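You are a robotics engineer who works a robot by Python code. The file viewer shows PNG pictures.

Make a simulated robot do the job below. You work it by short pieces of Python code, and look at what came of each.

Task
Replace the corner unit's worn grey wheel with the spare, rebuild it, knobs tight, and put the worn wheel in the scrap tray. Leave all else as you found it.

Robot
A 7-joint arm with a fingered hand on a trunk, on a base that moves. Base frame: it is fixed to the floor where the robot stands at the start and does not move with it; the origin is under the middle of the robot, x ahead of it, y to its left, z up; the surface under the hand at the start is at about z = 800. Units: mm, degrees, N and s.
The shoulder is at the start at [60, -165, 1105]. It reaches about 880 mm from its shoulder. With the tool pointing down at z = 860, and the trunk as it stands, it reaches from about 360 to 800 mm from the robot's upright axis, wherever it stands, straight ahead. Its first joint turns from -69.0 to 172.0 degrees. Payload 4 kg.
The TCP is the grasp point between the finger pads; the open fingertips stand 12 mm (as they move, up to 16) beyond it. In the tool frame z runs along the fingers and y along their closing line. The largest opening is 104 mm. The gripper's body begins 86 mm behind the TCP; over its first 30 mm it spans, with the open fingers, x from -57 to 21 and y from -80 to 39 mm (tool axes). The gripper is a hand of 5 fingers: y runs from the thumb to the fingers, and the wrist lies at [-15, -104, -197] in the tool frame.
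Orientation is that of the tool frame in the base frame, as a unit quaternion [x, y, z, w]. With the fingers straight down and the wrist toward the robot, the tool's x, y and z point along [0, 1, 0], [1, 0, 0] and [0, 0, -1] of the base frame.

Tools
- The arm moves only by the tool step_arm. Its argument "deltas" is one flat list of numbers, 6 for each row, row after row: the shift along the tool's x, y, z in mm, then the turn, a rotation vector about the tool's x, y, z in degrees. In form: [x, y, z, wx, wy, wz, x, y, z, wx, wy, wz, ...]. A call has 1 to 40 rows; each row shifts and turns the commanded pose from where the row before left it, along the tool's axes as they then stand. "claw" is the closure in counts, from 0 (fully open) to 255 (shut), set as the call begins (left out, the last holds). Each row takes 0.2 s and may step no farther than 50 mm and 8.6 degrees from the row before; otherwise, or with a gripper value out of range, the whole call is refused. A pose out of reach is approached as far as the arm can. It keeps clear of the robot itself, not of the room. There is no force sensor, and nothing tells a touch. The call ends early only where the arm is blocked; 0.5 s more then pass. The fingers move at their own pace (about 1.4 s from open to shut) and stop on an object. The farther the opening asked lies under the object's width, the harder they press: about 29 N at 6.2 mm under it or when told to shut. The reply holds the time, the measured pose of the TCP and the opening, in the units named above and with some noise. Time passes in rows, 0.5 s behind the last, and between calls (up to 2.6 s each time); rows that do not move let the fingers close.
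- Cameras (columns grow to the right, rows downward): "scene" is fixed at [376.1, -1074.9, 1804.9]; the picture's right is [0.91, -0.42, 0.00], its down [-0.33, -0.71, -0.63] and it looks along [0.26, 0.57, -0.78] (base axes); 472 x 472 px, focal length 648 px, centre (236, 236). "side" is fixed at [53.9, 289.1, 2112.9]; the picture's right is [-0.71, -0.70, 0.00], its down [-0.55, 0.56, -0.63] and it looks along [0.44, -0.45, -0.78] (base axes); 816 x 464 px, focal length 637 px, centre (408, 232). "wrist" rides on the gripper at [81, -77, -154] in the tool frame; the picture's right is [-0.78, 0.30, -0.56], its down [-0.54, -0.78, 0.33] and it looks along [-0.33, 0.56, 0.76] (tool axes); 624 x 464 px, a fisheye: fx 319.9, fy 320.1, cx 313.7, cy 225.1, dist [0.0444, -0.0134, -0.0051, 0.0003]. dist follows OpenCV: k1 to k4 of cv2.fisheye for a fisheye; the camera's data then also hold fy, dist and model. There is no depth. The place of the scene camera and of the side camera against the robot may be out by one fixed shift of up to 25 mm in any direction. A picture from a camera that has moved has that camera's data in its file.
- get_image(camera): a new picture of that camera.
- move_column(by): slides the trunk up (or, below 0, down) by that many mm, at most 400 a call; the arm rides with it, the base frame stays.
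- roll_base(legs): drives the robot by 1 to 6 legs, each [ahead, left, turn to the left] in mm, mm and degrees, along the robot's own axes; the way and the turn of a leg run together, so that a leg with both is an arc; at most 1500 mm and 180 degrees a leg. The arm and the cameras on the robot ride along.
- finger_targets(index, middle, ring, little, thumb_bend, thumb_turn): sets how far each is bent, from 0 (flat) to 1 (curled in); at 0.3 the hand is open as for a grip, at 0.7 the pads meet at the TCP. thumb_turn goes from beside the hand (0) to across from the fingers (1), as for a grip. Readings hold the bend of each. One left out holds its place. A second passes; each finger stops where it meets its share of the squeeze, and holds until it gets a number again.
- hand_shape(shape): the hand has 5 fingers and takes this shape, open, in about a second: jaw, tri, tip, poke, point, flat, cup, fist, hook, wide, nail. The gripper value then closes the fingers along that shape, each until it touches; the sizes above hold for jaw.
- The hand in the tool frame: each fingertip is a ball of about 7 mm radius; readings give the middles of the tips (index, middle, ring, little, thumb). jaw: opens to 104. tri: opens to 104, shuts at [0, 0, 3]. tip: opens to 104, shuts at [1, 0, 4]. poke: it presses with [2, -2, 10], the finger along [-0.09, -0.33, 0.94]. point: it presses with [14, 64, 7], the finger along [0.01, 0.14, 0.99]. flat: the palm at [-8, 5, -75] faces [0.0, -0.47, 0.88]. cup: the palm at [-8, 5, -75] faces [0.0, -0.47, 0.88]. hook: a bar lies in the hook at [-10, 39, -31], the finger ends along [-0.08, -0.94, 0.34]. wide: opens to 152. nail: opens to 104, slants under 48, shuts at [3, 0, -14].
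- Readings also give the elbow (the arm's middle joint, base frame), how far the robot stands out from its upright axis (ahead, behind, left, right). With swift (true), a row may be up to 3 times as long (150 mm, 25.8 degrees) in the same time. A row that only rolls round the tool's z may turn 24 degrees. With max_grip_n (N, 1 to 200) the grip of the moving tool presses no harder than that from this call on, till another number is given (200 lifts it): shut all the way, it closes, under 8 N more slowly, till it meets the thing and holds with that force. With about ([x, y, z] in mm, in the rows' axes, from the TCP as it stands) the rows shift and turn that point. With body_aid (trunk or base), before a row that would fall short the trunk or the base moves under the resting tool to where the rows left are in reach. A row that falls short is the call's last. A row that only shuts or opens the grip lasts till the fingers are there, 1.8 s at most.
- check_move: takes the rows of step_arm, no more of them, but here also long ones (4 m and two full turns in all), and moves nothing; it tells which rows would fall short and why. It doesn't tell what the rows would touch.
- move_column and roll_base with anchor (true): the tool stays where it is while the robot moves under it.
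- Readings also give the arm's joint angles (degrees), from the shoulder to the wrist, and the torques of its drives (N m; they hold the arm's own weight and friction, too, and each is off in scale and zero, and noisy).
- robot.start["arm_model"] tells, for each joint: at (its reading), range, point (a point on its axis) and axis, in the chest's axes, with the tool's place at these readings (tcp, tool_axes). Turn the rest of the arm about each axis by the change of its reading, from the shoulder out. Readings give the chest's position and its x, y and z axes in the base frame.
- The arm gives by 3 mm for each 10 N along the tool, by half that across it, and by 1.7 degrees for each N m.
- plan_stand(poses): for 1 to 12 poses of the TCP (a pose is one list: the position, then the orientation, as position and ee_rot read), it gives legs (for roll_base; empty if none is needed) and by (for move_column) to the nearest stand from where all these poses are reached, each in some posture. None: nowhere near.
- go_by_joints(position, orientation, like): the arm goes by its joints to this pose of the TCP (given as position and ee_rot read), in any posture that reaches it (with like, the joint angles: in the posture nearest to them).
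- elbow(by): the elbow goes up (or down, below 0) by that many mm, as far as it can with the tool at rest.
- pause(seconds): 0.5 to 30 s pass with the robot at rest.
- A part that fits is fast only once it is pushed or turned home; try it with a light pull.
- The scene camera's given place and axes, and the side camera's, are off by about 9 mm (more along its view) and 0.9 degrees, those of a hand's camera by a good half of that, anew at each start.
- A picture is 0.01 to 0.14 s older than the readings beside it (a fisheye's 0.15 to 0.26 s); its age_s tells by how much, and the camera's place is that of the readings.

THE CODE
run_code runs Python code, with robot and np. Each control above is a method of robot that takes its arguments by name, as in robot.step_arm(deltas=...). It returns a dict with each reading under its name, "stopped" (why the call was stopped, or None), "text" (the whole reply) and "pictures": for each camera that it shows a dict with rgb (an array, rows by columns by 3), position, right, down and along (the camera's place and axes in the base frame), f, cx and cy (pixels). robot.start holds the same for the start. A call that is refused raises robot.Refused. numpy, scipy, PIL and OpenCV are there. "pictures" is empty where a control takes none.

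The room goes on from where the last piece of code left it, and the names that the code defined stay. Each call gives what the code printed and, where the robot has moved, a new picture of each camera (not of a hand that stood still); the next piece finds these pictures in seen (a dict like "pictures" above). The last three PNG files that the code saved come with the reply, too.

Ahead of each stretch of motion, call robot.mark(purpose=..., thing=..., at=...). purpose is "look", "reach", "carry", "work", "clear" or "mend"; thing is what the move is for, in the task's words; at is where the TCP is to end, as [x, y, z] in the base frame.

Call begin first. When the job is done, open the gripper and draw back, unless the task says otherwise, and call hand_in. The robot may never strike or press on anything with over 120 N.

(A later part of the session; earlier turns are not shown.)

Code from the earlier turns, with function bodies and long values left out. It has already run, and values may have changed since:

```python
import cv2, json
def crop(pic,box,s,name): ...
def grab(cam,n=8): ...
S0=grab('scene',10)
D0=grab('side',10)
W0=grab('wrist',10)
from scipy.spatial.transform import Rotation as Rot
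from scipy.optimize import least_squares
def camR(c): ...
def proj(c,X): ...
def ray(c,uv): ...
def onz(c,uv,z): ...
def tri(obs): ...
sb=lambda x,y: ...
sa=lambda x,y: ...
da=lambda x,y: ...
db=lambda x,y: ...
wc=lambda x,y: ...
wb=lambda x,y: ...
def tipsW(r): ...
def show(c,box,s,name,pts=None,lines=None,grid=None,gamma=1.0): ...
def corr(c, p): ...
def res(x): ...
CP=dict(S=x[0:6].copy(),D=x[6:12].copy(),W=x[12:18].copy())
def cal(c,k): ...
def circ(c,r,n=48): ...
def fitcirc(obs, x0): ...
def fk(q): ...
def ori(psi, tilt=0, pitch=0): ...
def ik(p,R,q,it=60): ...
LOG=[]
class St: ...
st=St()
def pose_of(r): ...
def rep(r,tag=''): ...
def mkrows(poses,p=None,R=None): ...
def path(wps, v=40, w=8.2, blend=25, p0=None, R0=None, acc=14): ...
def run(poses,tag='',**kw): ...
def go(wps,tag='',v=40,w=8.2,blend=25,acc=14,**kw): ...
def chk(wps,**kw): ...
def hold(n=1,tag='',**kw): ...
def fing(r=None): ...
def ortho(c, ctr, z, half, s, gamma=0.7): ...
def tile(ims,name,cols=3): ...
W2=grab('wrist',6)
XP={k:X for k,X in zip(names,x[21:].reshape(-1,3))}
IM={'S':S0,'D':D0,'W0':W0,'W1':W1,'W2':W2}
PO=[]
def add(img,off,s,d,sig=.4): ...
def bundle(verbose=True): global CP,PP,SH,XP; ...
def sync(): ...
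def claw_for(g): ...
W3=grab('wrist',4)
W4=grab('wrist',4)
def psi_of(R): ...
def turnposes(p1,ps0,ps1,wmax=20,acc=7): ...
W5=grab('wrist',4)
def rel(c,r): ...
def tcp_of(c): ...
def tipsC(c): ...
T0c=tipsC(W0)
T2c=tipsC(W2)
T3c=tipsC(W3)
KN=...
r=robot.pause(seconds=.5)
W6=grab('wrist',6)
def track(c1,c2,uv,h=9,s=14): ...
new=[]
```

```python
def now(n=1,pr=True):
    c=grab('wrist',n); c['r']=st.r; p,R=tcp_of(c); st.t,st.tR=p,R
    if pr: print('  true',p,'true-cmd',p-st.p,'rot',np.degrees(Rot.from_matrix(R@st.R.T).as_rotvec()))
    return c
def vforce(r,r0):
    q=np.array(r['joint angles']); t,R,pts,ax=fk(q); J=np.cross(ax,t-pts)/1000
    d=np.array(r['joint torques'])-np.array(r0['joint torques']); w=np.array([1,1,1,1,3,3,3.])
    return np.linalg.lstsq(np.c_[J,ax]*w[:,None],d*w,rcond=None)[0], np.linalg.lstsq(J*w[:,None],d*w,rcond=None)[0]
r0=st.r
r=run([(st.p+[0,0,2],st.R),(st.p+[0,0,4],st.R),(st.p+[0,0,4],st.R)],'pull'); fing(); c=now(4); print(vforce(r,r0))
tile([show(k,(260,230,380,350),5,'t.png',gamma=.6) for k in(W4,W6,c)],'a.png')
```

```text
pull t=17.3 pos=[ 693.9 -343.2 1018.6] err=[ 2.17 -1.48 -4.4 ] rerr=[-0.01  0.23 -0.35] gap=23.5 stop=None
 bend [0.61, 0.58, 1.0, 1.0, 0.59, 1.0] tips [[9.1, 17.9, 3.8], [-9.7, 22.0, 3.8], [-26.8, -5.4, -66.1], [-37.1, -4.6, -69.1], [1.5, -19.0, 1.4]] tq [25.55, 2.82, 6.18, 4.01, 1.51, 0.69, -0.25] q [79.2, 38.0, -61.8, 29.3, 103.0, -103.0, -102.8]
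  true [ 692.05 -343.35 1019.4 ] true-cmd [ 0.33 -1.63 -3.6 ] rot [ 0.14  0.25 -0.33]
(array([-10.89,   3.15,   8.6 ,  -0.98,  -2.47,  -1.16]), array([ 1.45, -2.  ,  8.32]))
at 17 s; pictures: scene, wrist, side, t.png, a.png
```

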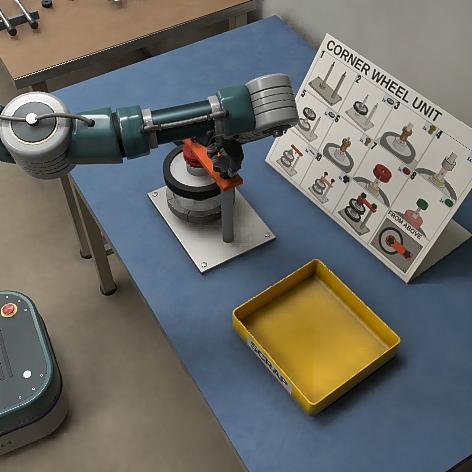

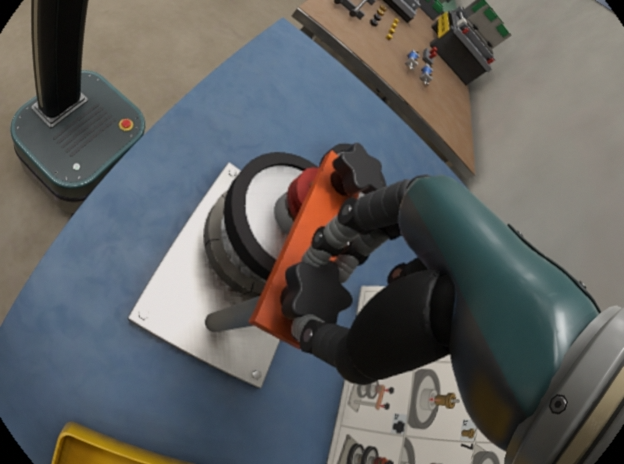

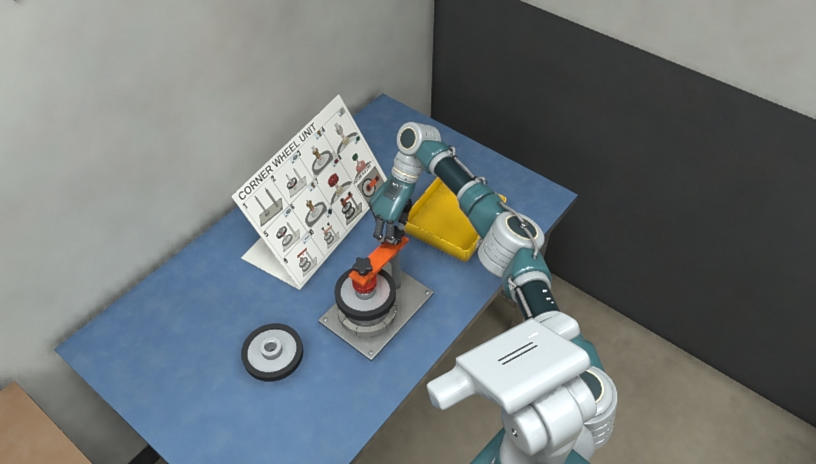

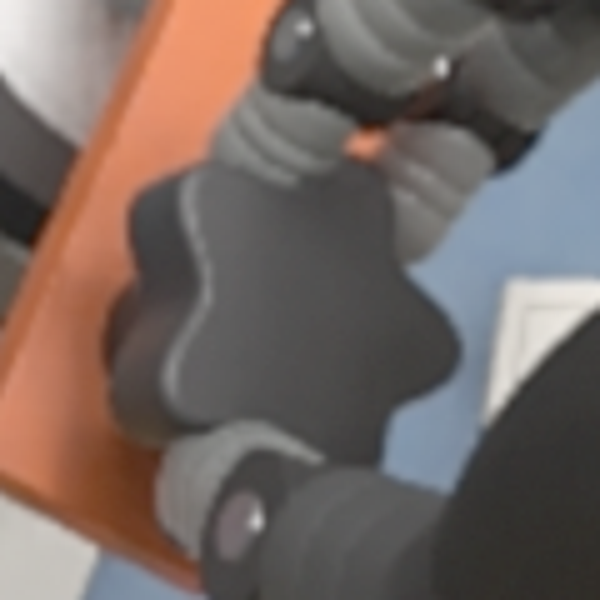

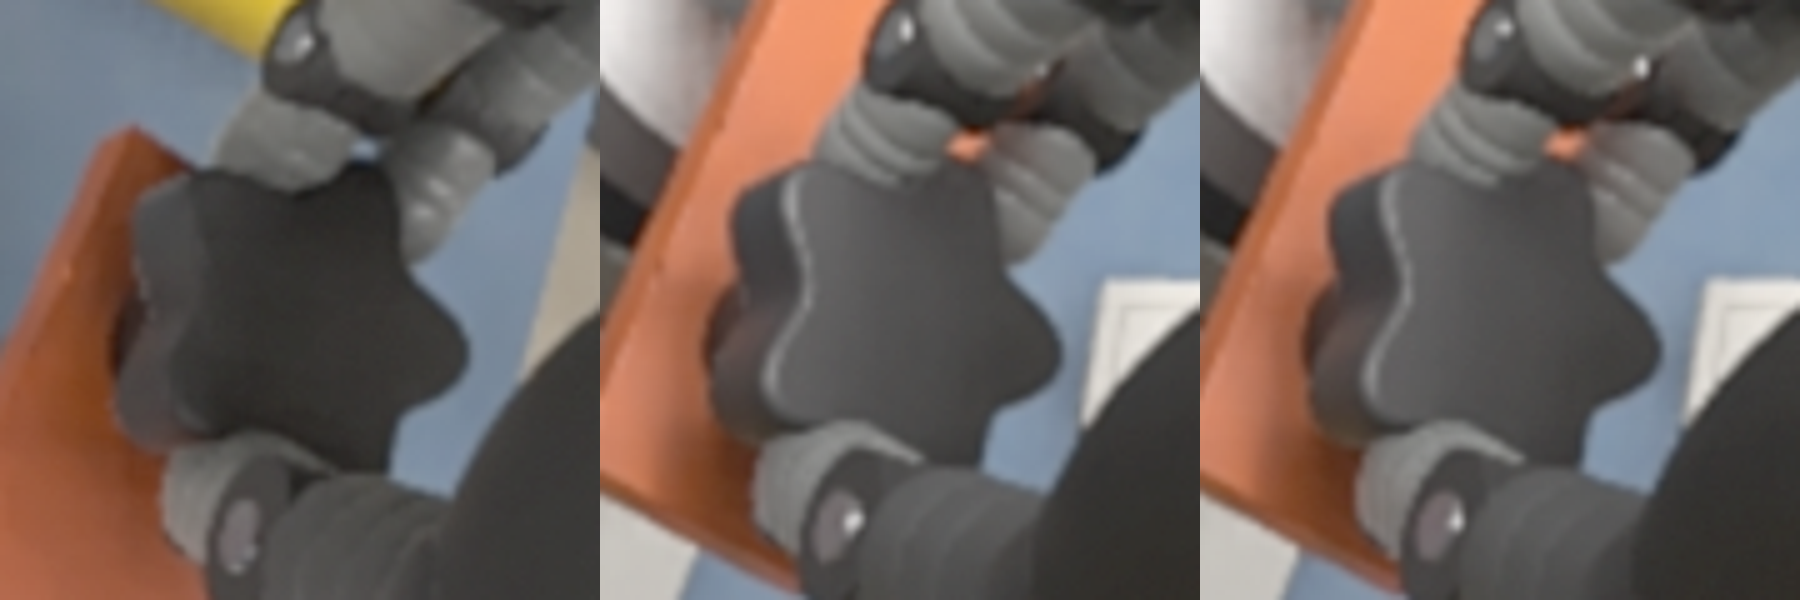

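```python
def stroke(K,z,ps_back,ps_to,dz_end=4.5,opening=60):
    r=run([(st.p.copy(),st.R.copy())]+turnposes(np.r_[K,z],psi_of(st.R),ps_back,wmax=23,acc=9),'back',claw=claw_for(opening))
    r=hold(1,'grip',claw=255); fing()
    ps=turnposes(np.r_[K,z+dz_end],ps_back,ps_to,wmax=21,acc=7)
    r=run(ps+[ps[-1]],'turn'); fing(); return r
B=np.array([691.5,-341.7])
r=stroke(B,1018.5,-119,97); c=now(4); print(vforce(r,r0)[1])
```

```text
back t=22.0 pos=[ 692.3 -340.8 1016.6] err=[ 0.8  0.9 -1.9] rerr=[-0.03 -0.11  0.04] gap=59.7 stop=None
grip t=24.6 pos=[ 692.2 -340.5 1016.7] err=[ 0.7  1.2 -1.8] rerr=[-0.06 -0.22  0.18] gap=26.7 stop=None
 bend [0.61, 0.58, 1.0, 1.0, 0.6, 1.0] tips [[10.3, 18.9, 3.9], [-11.0, 24.1, 2.2], [-25.6, -5.7, -64.5], [-37.4, -6.9, -69.2], [1.0, -20.1, 3.0]] tq [19.59, 2.66, 5.3, 0.45, -0.45, -1.44, -0.07] q [84.9, 34.7, -86.5, 57.1, 61.1, -116.0, 135.8]
turn t=27.9 pos=[ 693.1 -343.  1020. ] err=[ 1.6 -1.3 -3. ] rerr=[-0.24  0.21 -0.23] gap=25.1 stop=None
 bend [0.6, 0.58, 1.0, 1.0, 0.61, 1.0] tips [[10.6, 19.7, 4.7], [-10.2, 23.6, 3.9], [-24.2, -5.2, -66.0], [-36.6, -5.1, -70.3], [1.9, -17.5, 2.5]] tq [25.84, 1.18, 6.56, 1.6, 1.92, -0.01, -0.16] q [83.3, 39.5, -78.5, 29.8, 116.6, -99.2, -103.9]
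  true [ 691.6  -344.92 1020.06] true-cmd [ 0.1  -3.22 -2.94] rot [-0.2   0.36 -0.3 ]
[-0.96 -0.21  9.6 ]
at 28 s; pictures: scene, wrist, side
```

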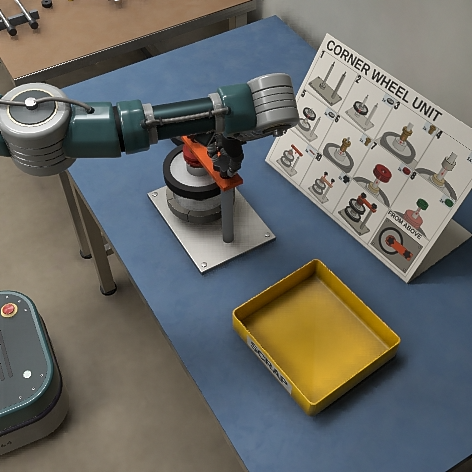

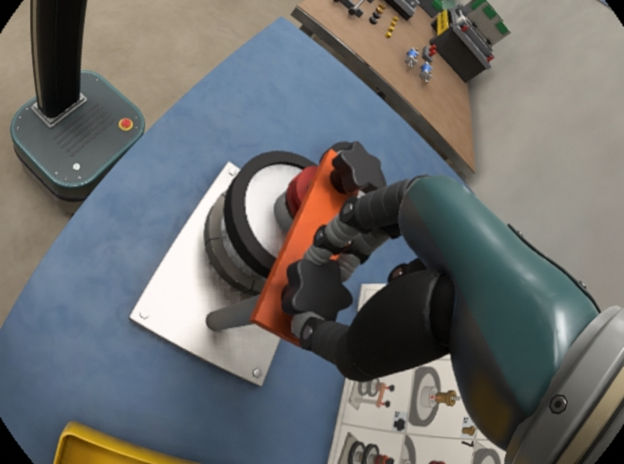

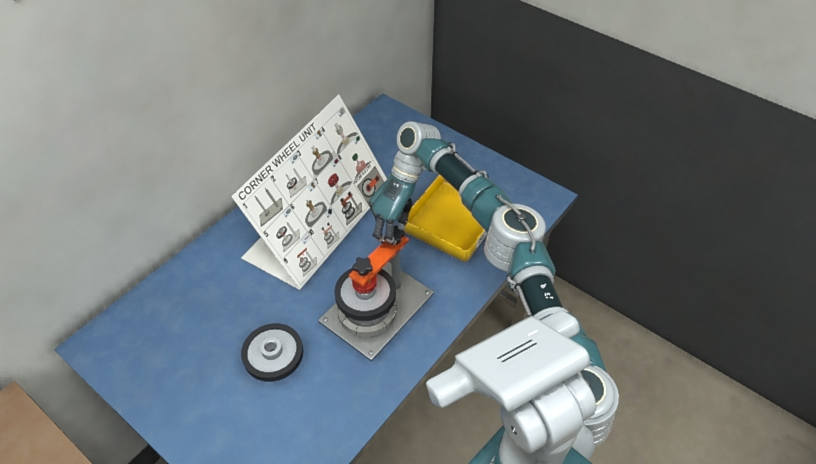

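```python
TOT=396
r=stroke(B,1019.5,-119,97,dz_end=5); c=now(4); print(vforce(r,r0)[1]); TOT+=216
```

```text
back t=32.6 pos=[ 692.5 -342.2 1018.3] err=[ 1.  -0.5 -1.2] rerr=[ 0.    0.   -0.32] gap=60.3 stop=None
grip t=34.8 pos=[ 693.3 -340.6 1017.8] err=[ 1.8  1.1 -1.7] rerr=[ 0.    0.   -0.18] gap=27.8 stop=None
 bend [0.61, 0.56, 0.98, 1.0, 0.6, 1.0] tips [[9.1, 18.3, 4.8], [-10.2, 25.9, 3.5], [-24.5, -7.7, -60.1], [-35.3, -6.6, -65.8], [0.6, -21.5, 2.6]] tq [19.68, -0.28, 5.17, 0.2, -0.1, -0.7, -0.2] q [88.3, 34.0, -94.7, 55.6, 67.5, -112.8, 137.1]
turn t=37.9 pos=[ 691.9 -343.  1019.2] err=[ 0.4 -1.3 -5.3] rerr=[-0.03  0.46 -0.  ] gap=25.2 stop=None
 bend [0.61, 0.56, 1.0, 1.0, 0.6, 1.0] tips [[9.6, 18.1, 3.9], [-9.2, 26.0, 4.2], [-25.3, -4.5, -65.7], [-37.3, -5.8, -71.1], [1.2, -19.8, 2.5]] tq [24.38, 0.32, 6.12, 0.8, 1.51, 0.96, -0.35] q [84.2, 39.1, -82.1, 29.0, 119.4, -98.8, -104.8]
  true [ 691.04 -342.41 1022.08] true-cmd [-0.46 -0.71 -2.42] rot [-0.12  0.44 -0.06]
[ 2.98 -0.71  5.29]
at 38 s; pictures: scene, wrist, side
```

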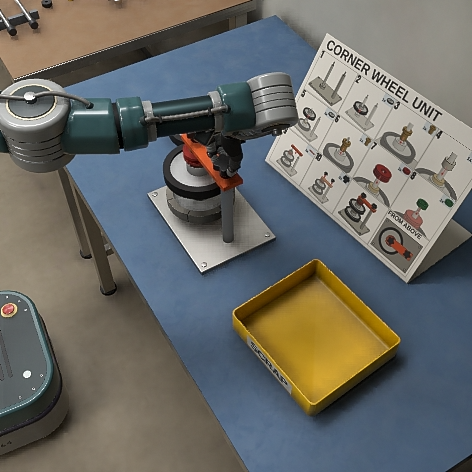

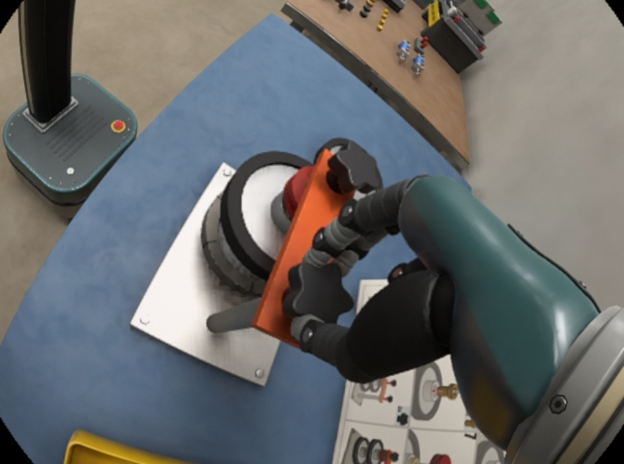

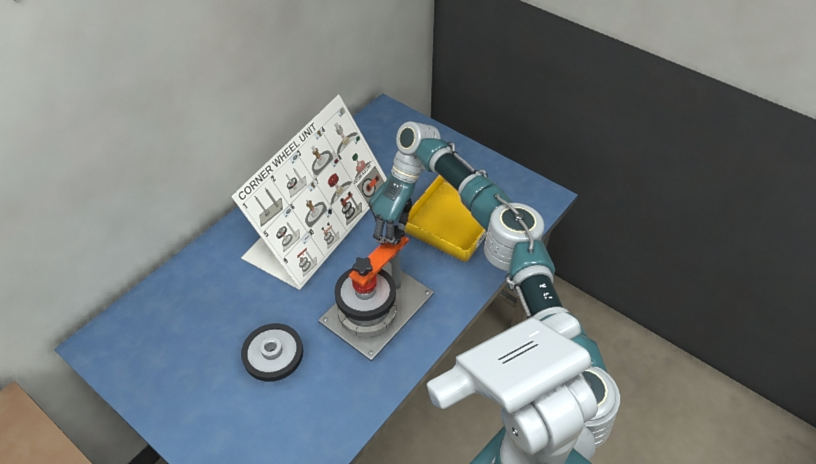

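```python
def look(n=4,pr=True):
    r=robot.pause(seconds=.5); st.r=r; LOG.append(('look',r['clock'],*pose_of(r),st.p.copy(),st.R.copy(),r['joint torques'],r['joint angles']))
    c=now(n,False)
    if pr: print('  look read-cmd',np.array(r['position'])-st.p,'cam-cmd',st.t-st.p,'rot',np.degrees(Rot.from_matrix(st.tR@st.R.T).as_rotvec()))
    return c
c=look(); fing(); print(vforce(st.r,r0)[1])
def pnp_ref(c,ref,keys):
    ob=[(XP[o[0]],track(IM[ref],c,o[2],h=7)) for o in PO if o[1]==ref and o[0] in keys]
    c0=corr(IM[ref],CP['W']+PP[ref])
    s=least_squares(lambda p:np.ravel([proj(corr(c0,p),X)[0]-uv for X,uv in ob]),np.zeros(6),loss='soft_l1')
    q=corr(c0,s.x); p0,R0=tcp_of(IM[ref]); M=camR(q).T@camR(c0)
    return q['position']+M@(p0-c0['position']),np.std(s.fun)
print(pnp_ref(c,'W6',['cNL','sNL','cNR','sNR','sFR','cFR','barNR','barNL','kA','bBL']),tcp_of(W6)[0],st.p)
tile([show(k,(260,230,380,350),5,'a.png',gamma=.6) for k in(W6,c)],'a.png')
Sx=grab('scene',6); tile([show(k,(200,135,260,195),10,'b.png',gamma=.6) for k in(S0,Sx)],'b.png')
```

```text
look read-cmd [ 0.4 -1.3 -5.3] cam-cmd [-0.55 -0.7  -2.45] rot [-0.22  0.51 -0.01]
 bend [0.61, 0.56, 1.0, 1.0, 0.6, 1.0] tips [[9.6, 18.1, 3.9], [-9.2, 26.0, 4.2], [-25.3, -4.5, -65.7], [-37.3, -5.8, -71.1], [1.2, -19.8, 2.5]] tq [24.28, -0.2, 6.21, 0.7, 1.56, 1.07, -0.31] q [84.2, 39.0, -82.1, 28.9, 119.3, -98.9, -104.8]
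[ 3.48 -0.24  4.87]
(array([ 689.23, -342.68, 1020.42]), np.float64(0.49172682917928723)) [ 690.04 -342.54 1019.05] [ 691.5 -341.7 1024.5]
at 38 s; pictures: scene, wrist, side, a.png, b.png
```

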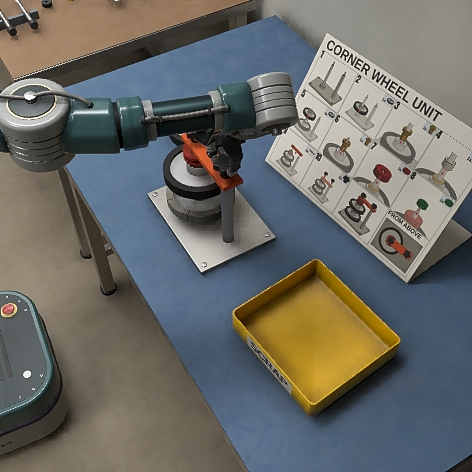

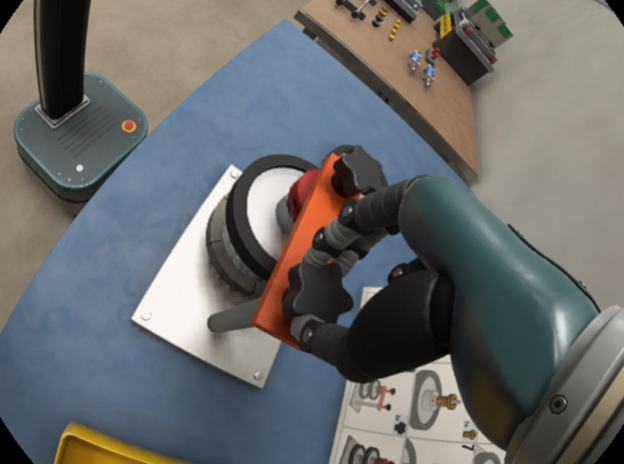

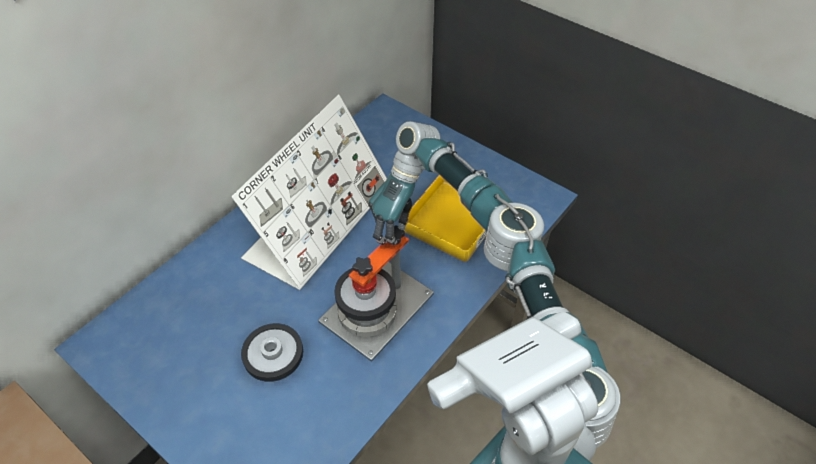

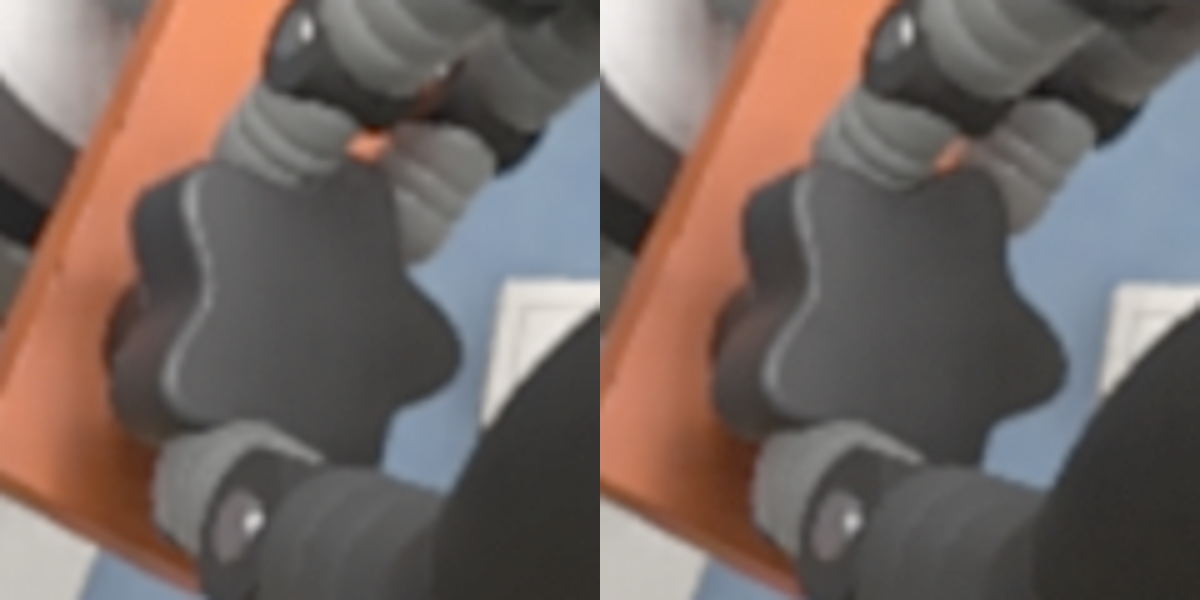

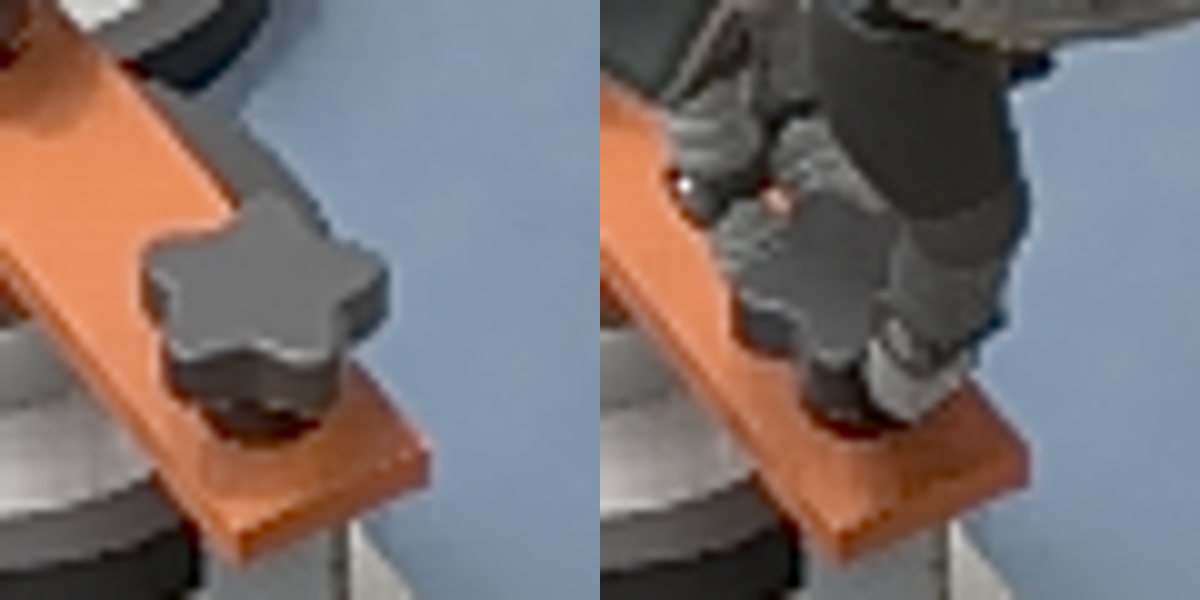

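```python
def lagnow():
    c=now(1,False); return st.p[2]-(st.t[2]+st.r['position'][2])/2
rref=st.r
for i in range(2):
    z=1018+1.4*TOT/360
    r=stroke(B,z,-119,97,dz_end=6); TOT+=216; lg=lagnow(); f=vforce(r,rref)[1]; print('TOT',TOT,'lag',lg,'f',f)
    if lg<2.6 or f[2]<-3 or r['stopped']: break
c=look(); print(pnp_ref(c,'W6',['cNL','sNL','cNR','sNR','sFR','cFR','barNR','barNL','kA','bBL']),st.p)
```

```text
back t=42.8 pos=[ 693.2 -341.3 1018.6] err=[ 1.7   0.4  -1.78] rerr=[-0.11  0.03 -0.43] gap=61.6 stop=None
grip t=44.9 pos=[ 693.6 -341.7 1018.1] err=[ 2.1   0.   -2.28] rerr=[-0.11  0.03 -0.18] gap=27.3 stop=None
 bend [0.61, 0.55, 0.99, 1.0, 0.61, 1.0] tips [[10.2, 18.5, 4.0], [-8.6, 26.0, 4.1], [-24.6, -6.9, -61.4], [-35.5, -7.3, -65.5], [1.7, -19.9, 3.5]] tq [19.85, -0.28, 5.45, 0.33, -0.1, -0.65, -0.2] q [88.5, 34.0, -94.5, 55.8, 67.4, -113.2, 137.0]
turn t=48.1 pos=[ 692.1 -342.4 1019.8] err=[ 0.6  -0.7  -6.58] rerr=[-0.02  0.34 -0.46] gap=25.6 stop=None
 bend [0.61, 0.56, 1.0, 1.0, 0.6, 1.0] tips [[10.2, 18.5, 4.0], [-8.6, 26.0, 4.1], [-25.0, -3.8, -64.5], [-37.0, -4.8, -71.1], [1.8, -19.1, 3.2]] tq [25.84, -0.1, 6.78, 1.3, 1.92, 1.17, -0.37] q [84.1, 39.4, -81.5, 29.8, 118.9, -98.6, -104.1]
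TOT 828 lag 5.960373648410041 f [0.79 0.24 2.53]
back t=52.4 pos=[ 694.  -341.8 1022.6] err=[ 2.5  -0.1   1.38] rerr=[-0.06 -0.22 -0.29] gap=59.5 stop=None
grip t=54.2 pos=[ 694.  -340.6 1020.8] err=[ 2.5   1.1  -0.42] rerr=[-0.03 -0.11 -0.18] gap=31.4 stop=None
 bend [0.61, 0.56, 0.97, 0.98, 0.58, 1.0] tips [[9.3, 18.9, 3.9], [-9.2, 26.4, 3.8], [-25.3, -7.4, -58.4], [-35.7, -8.8, -63.7], [0.7, -21.0, 1.8]] tq [19.32, 0.09, 5.71, 0.16, -0.39, -0.56, -0.16] q [90.1, 34.2, -96.8, 56.0, 69.3, -112.7, 137.2]
turn t=57.4 pos=[ 691.9 -341.9 1022.2] err=[ 0.4  -0.2  -5.02] rerr=[-0.24  0.1  -0.  ] gap=25.0 stop=None
 bend [0.62, 0.56, 1.0, 1.0, 0.59, 1.0] tips [[10.3, 18.2, 3.9], [-9.2, 24.9, 3.6], [-25.1, -3.7, -66.0], [-36.9, -6.2, -69.5], [1.9, -20.0, 2.7]] tq [24.85, 0.89, 6.47, 1.63, 1.48, 1.17, -0.36] q [83.6, 39.4, -78.0, 30.2, 116.1, -99.6, -103.7]
TOT 1044 lag 4.984953985179914 f [ 0.37 -0.99  1.08]
  look read-cmd [ 0.4  -0.2  -5.02] cam-cmd [ 0.16 -1.54 -4.96] rot [-0.35  0.01  0.09]
(array([ 689.74, -341.96, 1023.04]), np.float64(0.32421645973713326)) [ 691.5  -341.7  1027.22]
at 58 s; pictures: scene, wrist, side
```

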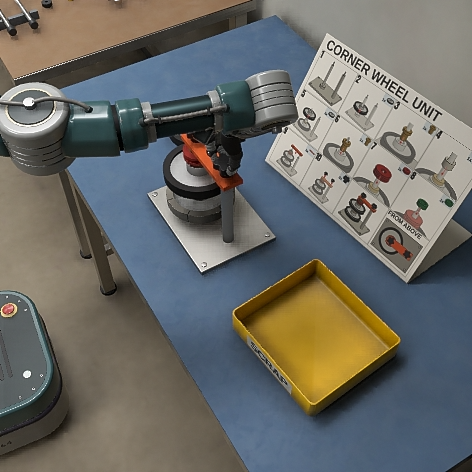

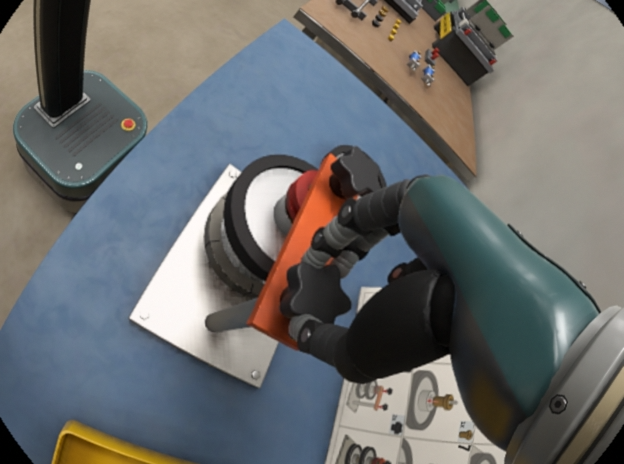

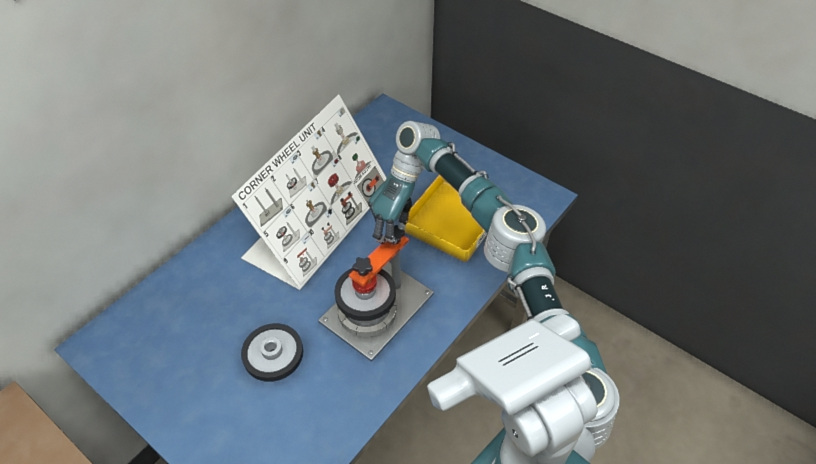

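```python
tile([show(k,(240,230,370,360),5,'a.png',gamma=.6) for k in(W6,c)],'a.png')
Sx=grab('scene',8); Dx=grab('side',8)
tile([show(k,(200,135,260,195),10,'b.png',gamma=.6) for k in(S0,Sx)]+[show(k,(370,210,430,270),10,'b.png',gamma=.6) for k in(D0,Dx)],'b.png',2)
```

```text
at 58 s; pictures: a.png, b.png
```

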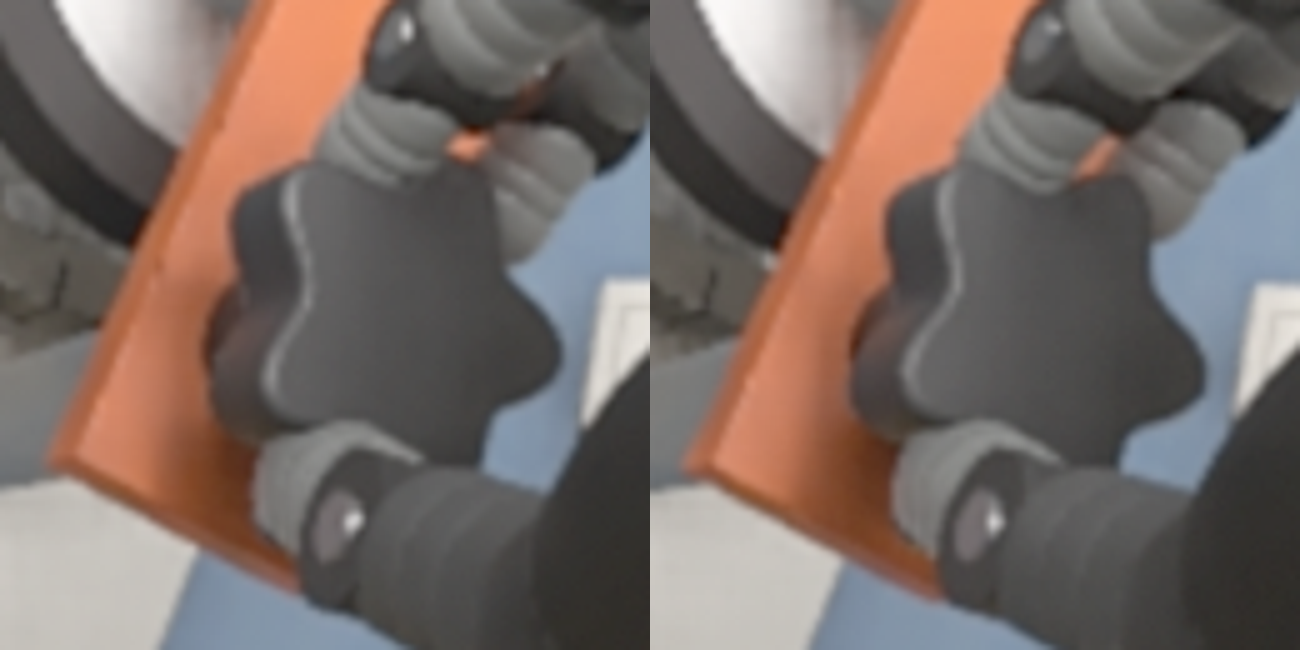

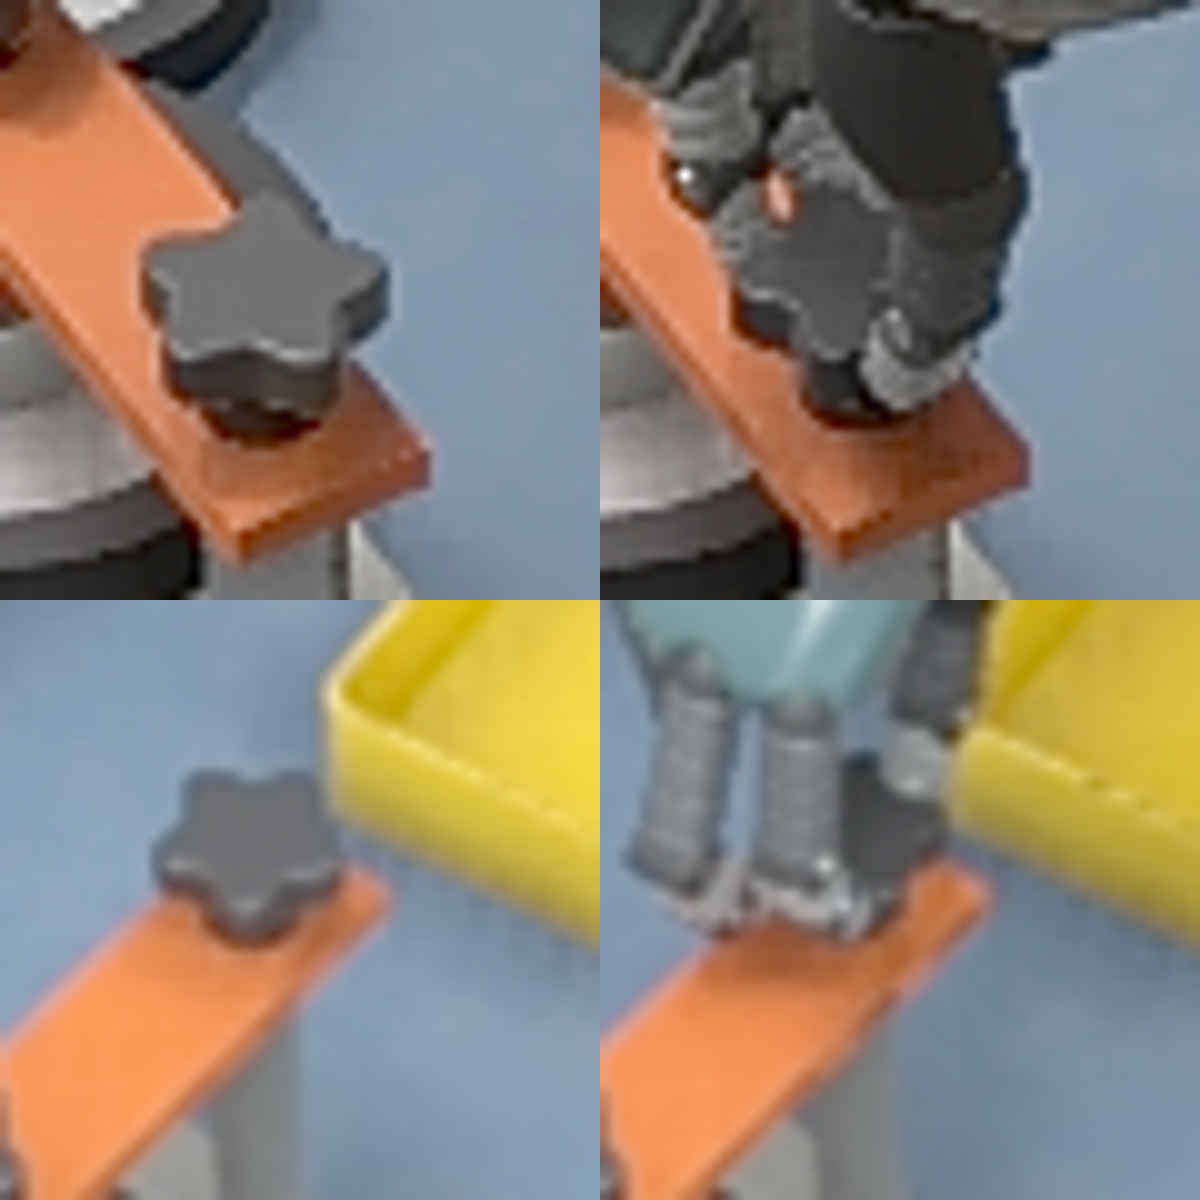

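```python
KEYS=['cNL','sNL','cNR','sNR','sFR','cFR','barNR','barNL','kA','bBL']
for i in range(3):
    z=1018+1.25*TOT/360
    r=stroke(B,z,-124 if i==0 else -119,97,dz_end=6); TOT+=221 if i==0 else 216; lg=lagnow(); f=vforce(r,rref)[1]; print('TOT',TOT,'lag',lg,'f',f)
    if lg<2.8 or f[2]<-3 or r['stopped']: break
c=look(); print(pnp_ref(c,'W6',KEYS),st.p)
```

```text
back t=62.4 pos=[ 692.2 -340.5 1021.3] err=[ 0.7   1.2  -0.33] rerr=[ 0.14  0.08 -0.55] gap=60.1 stop=None
grip t=64.9 pos=[ 692.7 -340.7 1020.8] err=[ 1.2   1.   -0.83] rerr=[ 0.32  0.26 -0.3 ] gap=26.4 stop=None
 bend [0.61, 0.57, 1.0, 1.0, 0.6, 1.0] tips [[9.8, 19.2, 3.4], [-10.2, 24.2, 3.0], [-24.5, -6.7, -62.7], [-35.6, -6.1, -69.6], [-0.5, -19.6, 2.7]] tq [19.95, 1.5, 4.55, -0.39, -0.6, -0.76, -0.12] q [90.6, 32.3, -98.6, 51.8, 72.7, -113.2, 140.0]
turn t=68.2 pos=[ 691.7 -343.5 1022. ] err=[ 0.2  -1.8  -5.62] rerr=[-0.37  0.44 -0.23] gap=24.3 stop=None
 bend [0.6, 0.58, 1.0, 1.0, 0.6, 1.0] tips [[8.8, 19.2, 3.7], [-10.3, 24.5, 3.4], [-25.0, -3.6, -64.8], [-36.4, -5.4, -71.8], [0.8, -18.9, 2.4]] tq [24.27, 0.76, 6.03, 0.53, 1.33, 0.46, -0.33] q [85.2, 39.4, -83.9, 29.5, 120.7, -98.7, -104.5]
TOT 1265 lag 4.657162938662168 f [-2.58 -0.97  1.01]
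back t=72.5 pos=[ 693.4 -341.7 1021.6] err=[ 1.9   0.   -0.79] rerr=[ 0.19 -0.17 -0.32] gap=59.7 stop=None
grip t=74.9 pos=[ 692.7 -340.4 1020.3] err=[ 1.2   1.3  -2.09] rerr=[ 0.08 -0.14 -0.18] gap=29.8 stop=None
 bend [0.61, 0.56, 1.0, 1.0, 0.6, 1.0] tips [[8.5, 19.0, 3.1], [-8.7, 25.8, 3.8], [-25.3, -7.1, -62.4], [-36.2, -7.7, -68.1], [1.1, -19.7, 2.5]] tq [19.5, -0.3, 5.41, -0.53, -0.4, -0.71, -0.22] q [90.6, 34.3, -97.0, 56.2, 69.7, -112.8, 137.1]
turn t=78.0 pos=[ 693.3 -342.9 1028.1] err=[ 1.8  -1.2  -0.29] rerr=[ 0.13 -0.22 -0.23] gap=25.5 stop=None
 bend [0.61, 0.58, 1.0, 1.0, 0.6, 1.0] tips [[9.1, 20.0, 3.0], [-10.3, 25.0, 4.1], [-25.4, -3.3, -66.4], [-36.5, -5.1, -71.2], [-0.3, -18.0, 1.3]] tq [20.67, 0.22, 4.75, 1.03, 1.13, 0.45, -0.29] q [84.2, 39.4, -78.2, 29.6, 116.5, -99.9, -103.9]
TOT 1481 lag -0.022708255465204275 f [-3.65  0.67 -4.88]
  look read-cmd [ 1.7  -1.2  -0.19] cam-cmd [ 0.21 -1.03 -0.6 ] rot [-0.1   0.05 -0.22]
(array([ 689.86, -343.17, 1027.98]), np.float64(1.7285024174211143)) [ 691.5  -341.7  1028.39]
at 79 s; pictures: scene, wrist, side
```

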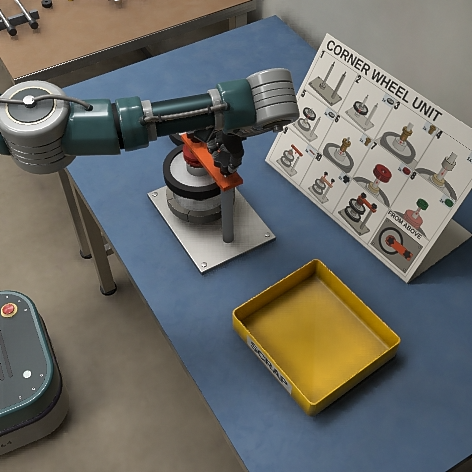

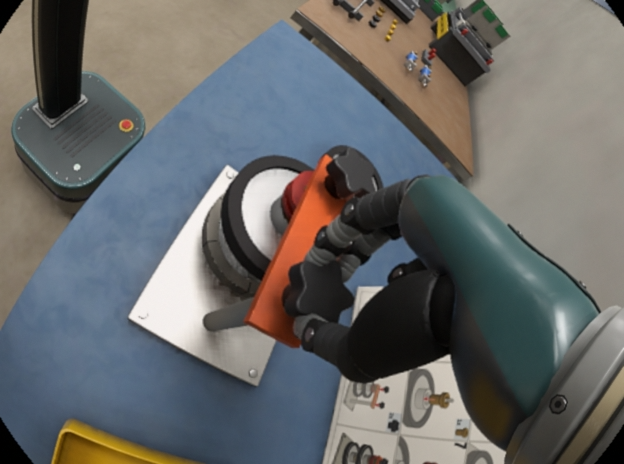

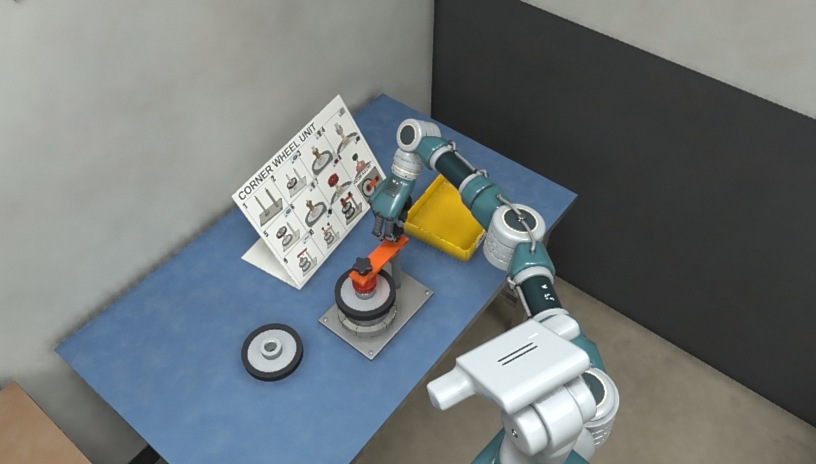

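```python
PK={'kB':np.array([545.,-420]),'kA':np.array([540.,-335])}
robot.mark(purpose='carry',thing='knob from the post',at=[545,-420,833])
r=go([(np.r_[B,1062],ori(97),15)],'lift',acc=8); c=now(3); WkB=c
wps=[(np.r_[640,-385,1062],ori(70)),(np.r_[PK['kB'],990],ori(25)),(np.r_[PK['kB'],842],ori(0))]
chk(wps)
show(c,(200,180,400,400),5,'a.png',gamma=.6)
```

```text
lift t=80.3 pos=[ 692.6 -341.9 1060.4] err=[ 1.1 -0.2 -1.6] rerr=[-0.12  0.11 -0.35] gap=27.3 stop=None
  true [ 692.95 -342.13 1061.2 ] true-cmd [ 1.45 -0.43 -0.8 ] rot [-0.07 -0.   -0.28]
15 every row is in reach
fingertips at the last pose, as now bent (base frame): [[565.0, -409.0, 838.0], [571.0, -428.0, 837.0], [542.0, -444.0, 907.0], [541.0, -456.0, 912.0], [527.0, -420.0, 839.0]]
at 80 s; pictures: scene, wrist, side, a.png
```

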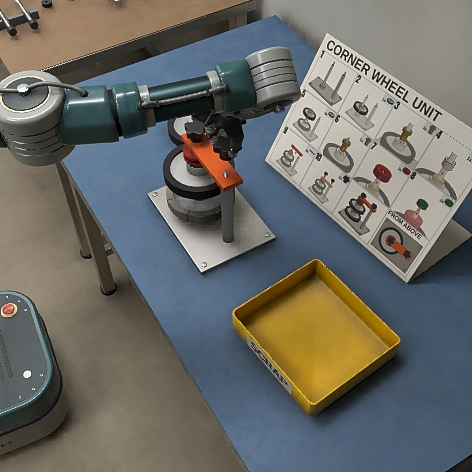

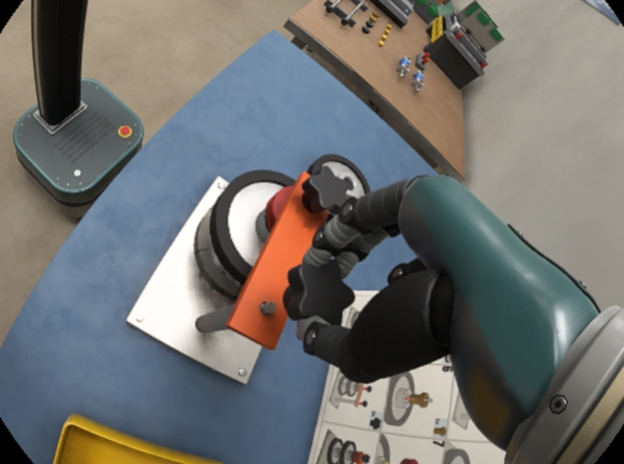

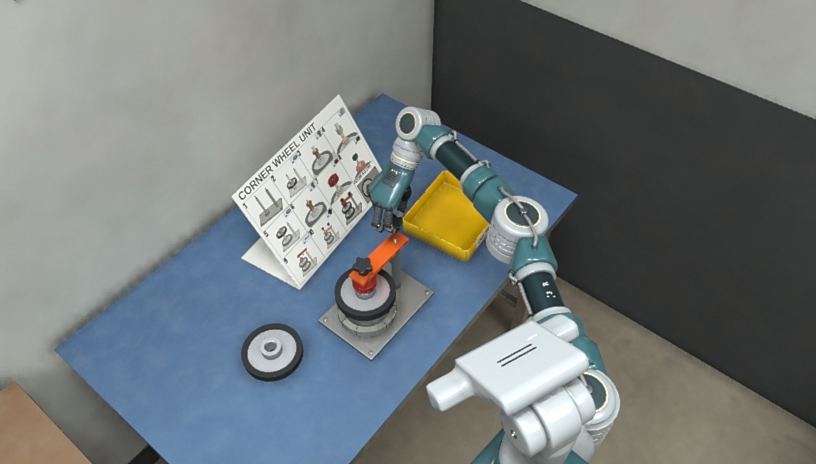

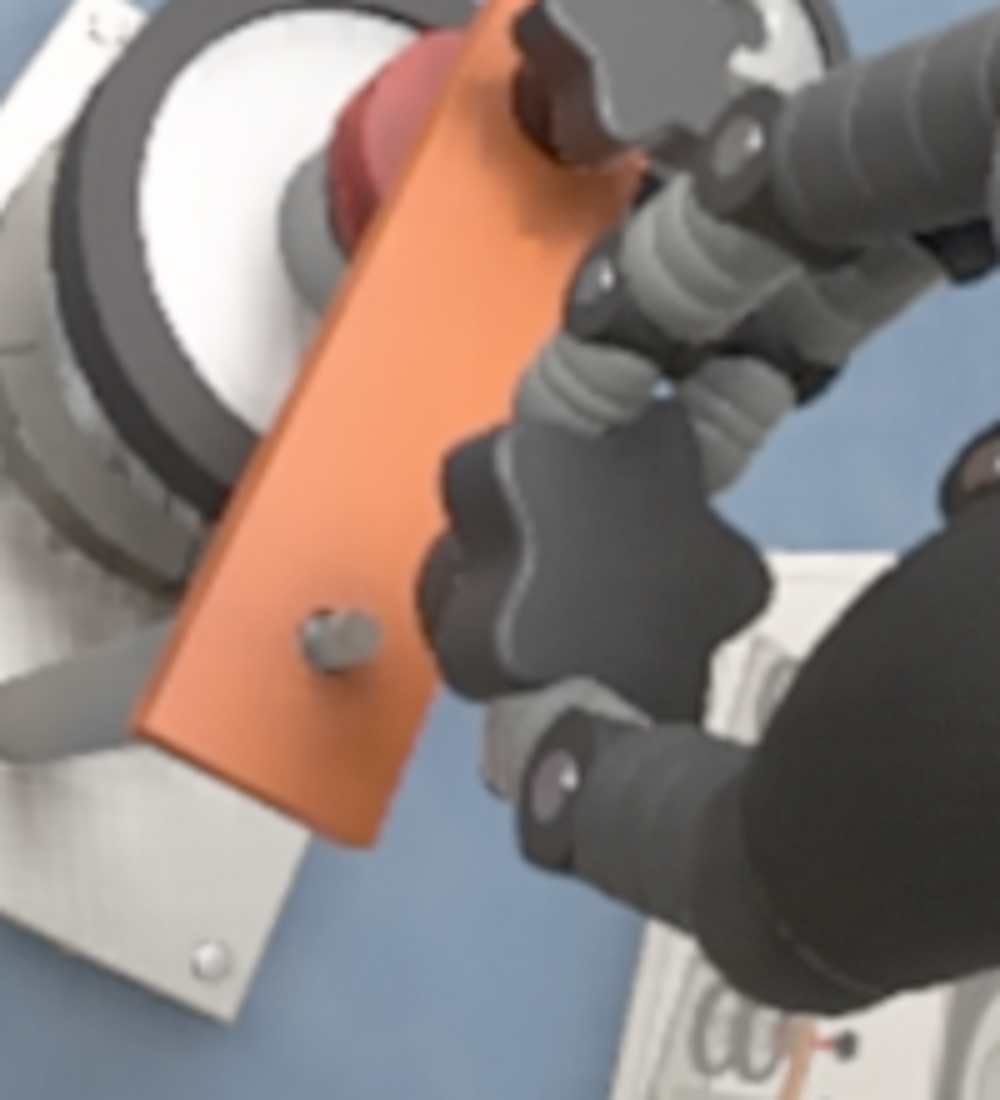

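```python
r=go(wps,'carry',blend=40); ra=r; fing()
r=run([(np.r_[PK['kB'],z],ori(0)) for z in(839,836,834,833)],'lower'); fing(); print(vforce(r,ra)[1]); c=now(3)
```

```text
carry t=84.4 pos=[ 545.7 -418.7  840.5] err=[ 0.7  1.3 -1.5] rerr=[0.41 0.08 0.  ] gap=26.7 stop=None
 bend [0.61, 0.57, 1.0, 1.0, 0.6, 1.0] tips [[9.6, 18.3, 3.5], [-9.8, 23.5, 4.1], [-25.4, -3.3, -66.4], [-36.5, -5.1, -71.2], [1.4, -17.1, 2.3]] tq [9.4, 7.54, 7.55, 0.68, -0.14, 0.57, -0.12] q [60.5, 83.1, -95.3, 99.2, 50.1, -23.9, 43.2]
lower t=85.4 pos=[ 545.7 -418.1  832. ] err=[ 0.7  1.9 -1. ] rerr=[-0.08  0.24 -0.49] gap=26.7 stop=None
 bend [0.61, 0.57, 1.0, 1.0, 0.6, 1.0] tips [[9.6, 18.3, 3.5], [-9.8, 23.5, 4.1], [-25.4, -3.3, -66.4], [-36.5, -5.1, -71.2], [1.4, -17.1, 2.3]] tq [8.48, 7.96, 6.87, 0.63, -0.26, 0.69, -0.06] q [59.4, 82.2, -95.2, 98.5, 47.7, -23.9, 45.7]
[-0.27 -0.08 -0.92]
  true [ 543.64 -418.52  834.27] true-cmd [-1.36  1.48  1.27] rot [-0.13  0.38 -0.52]
at 85 s; pictures: scene, wrist, side
```

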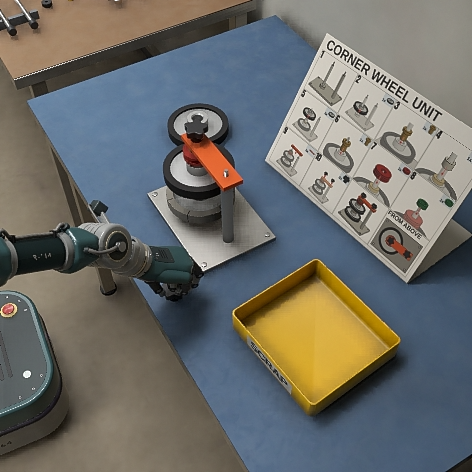

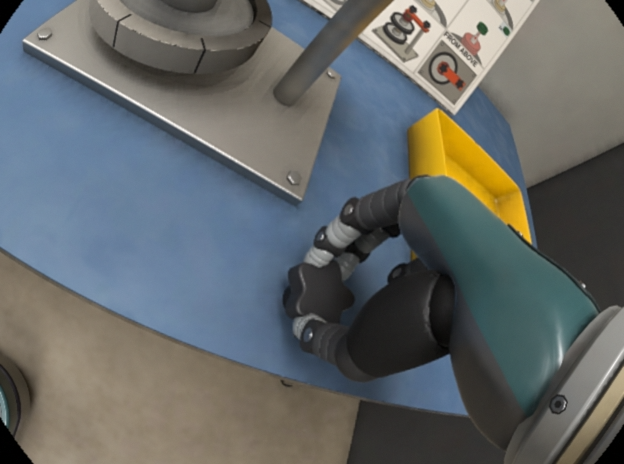

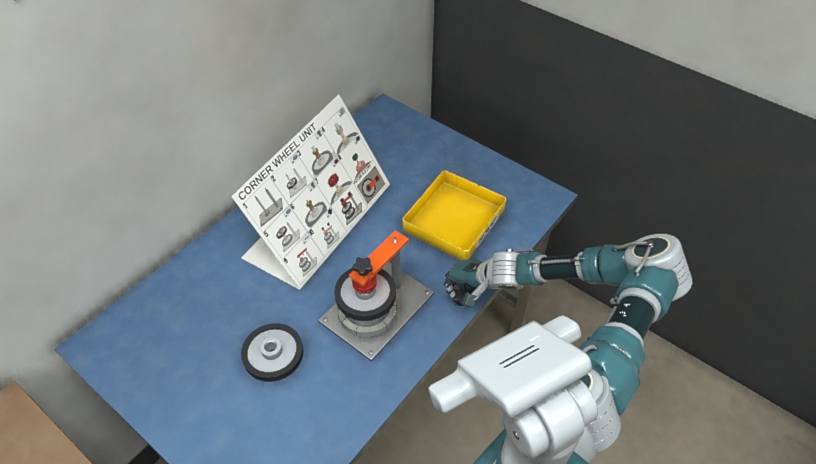

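```python
def touch(step=2,maxn=4,thr=2.8,ref=None):
    ref=ref or st.r
    for i in range(maxn):
        r=run([(st.p+[0,0,-step],st.R)],'touch'); f=vforce(r,ref)[1]; print('   f',f)
        if f[2]<-thr: return True
    return False
touch(2,3)
c=look(6); W7=c
show(cal(c,'W'),(0,0,360,230),3.8,'a.png',[XP[k] for k in XP]+[np.r_[XP[k][:2],806] for k in('cNL','cNR')],gamma=.7)
```

```text
touch t=86.1 pos=[ 546.9 -418.7  830.7] err=[ 1.9  1.3 -0.3] rerr=[ 0.    0.16 -0.49] gap=26.7 stop=None
   f [-0.18  0.43 -0.36]
touch t=86.7 pos=[ 546.  -418.8  828.4] err=[ 1.   1.2 -0.6] rerr=[ 0.    0.16 -0.49] gap=27.0 stop=None
   f [ 1.26  0.32 -1.8 ]
touch t=87.1 pos=[ 544.9 -419.2  827.3] err=[-0.1  0.8  0.3] rerr=[ 0.    0.16 -0.49] gap=27.0 stop=None
   f [-1.39  0.24  1.41]
  look read-cmd [0.  0.8 0.2] cam-cmd [0.12 0.82 1.12] rot [-0.01  0.22 -0.41]
at 88 s; pictures: scene, wrist, side, a.png
```

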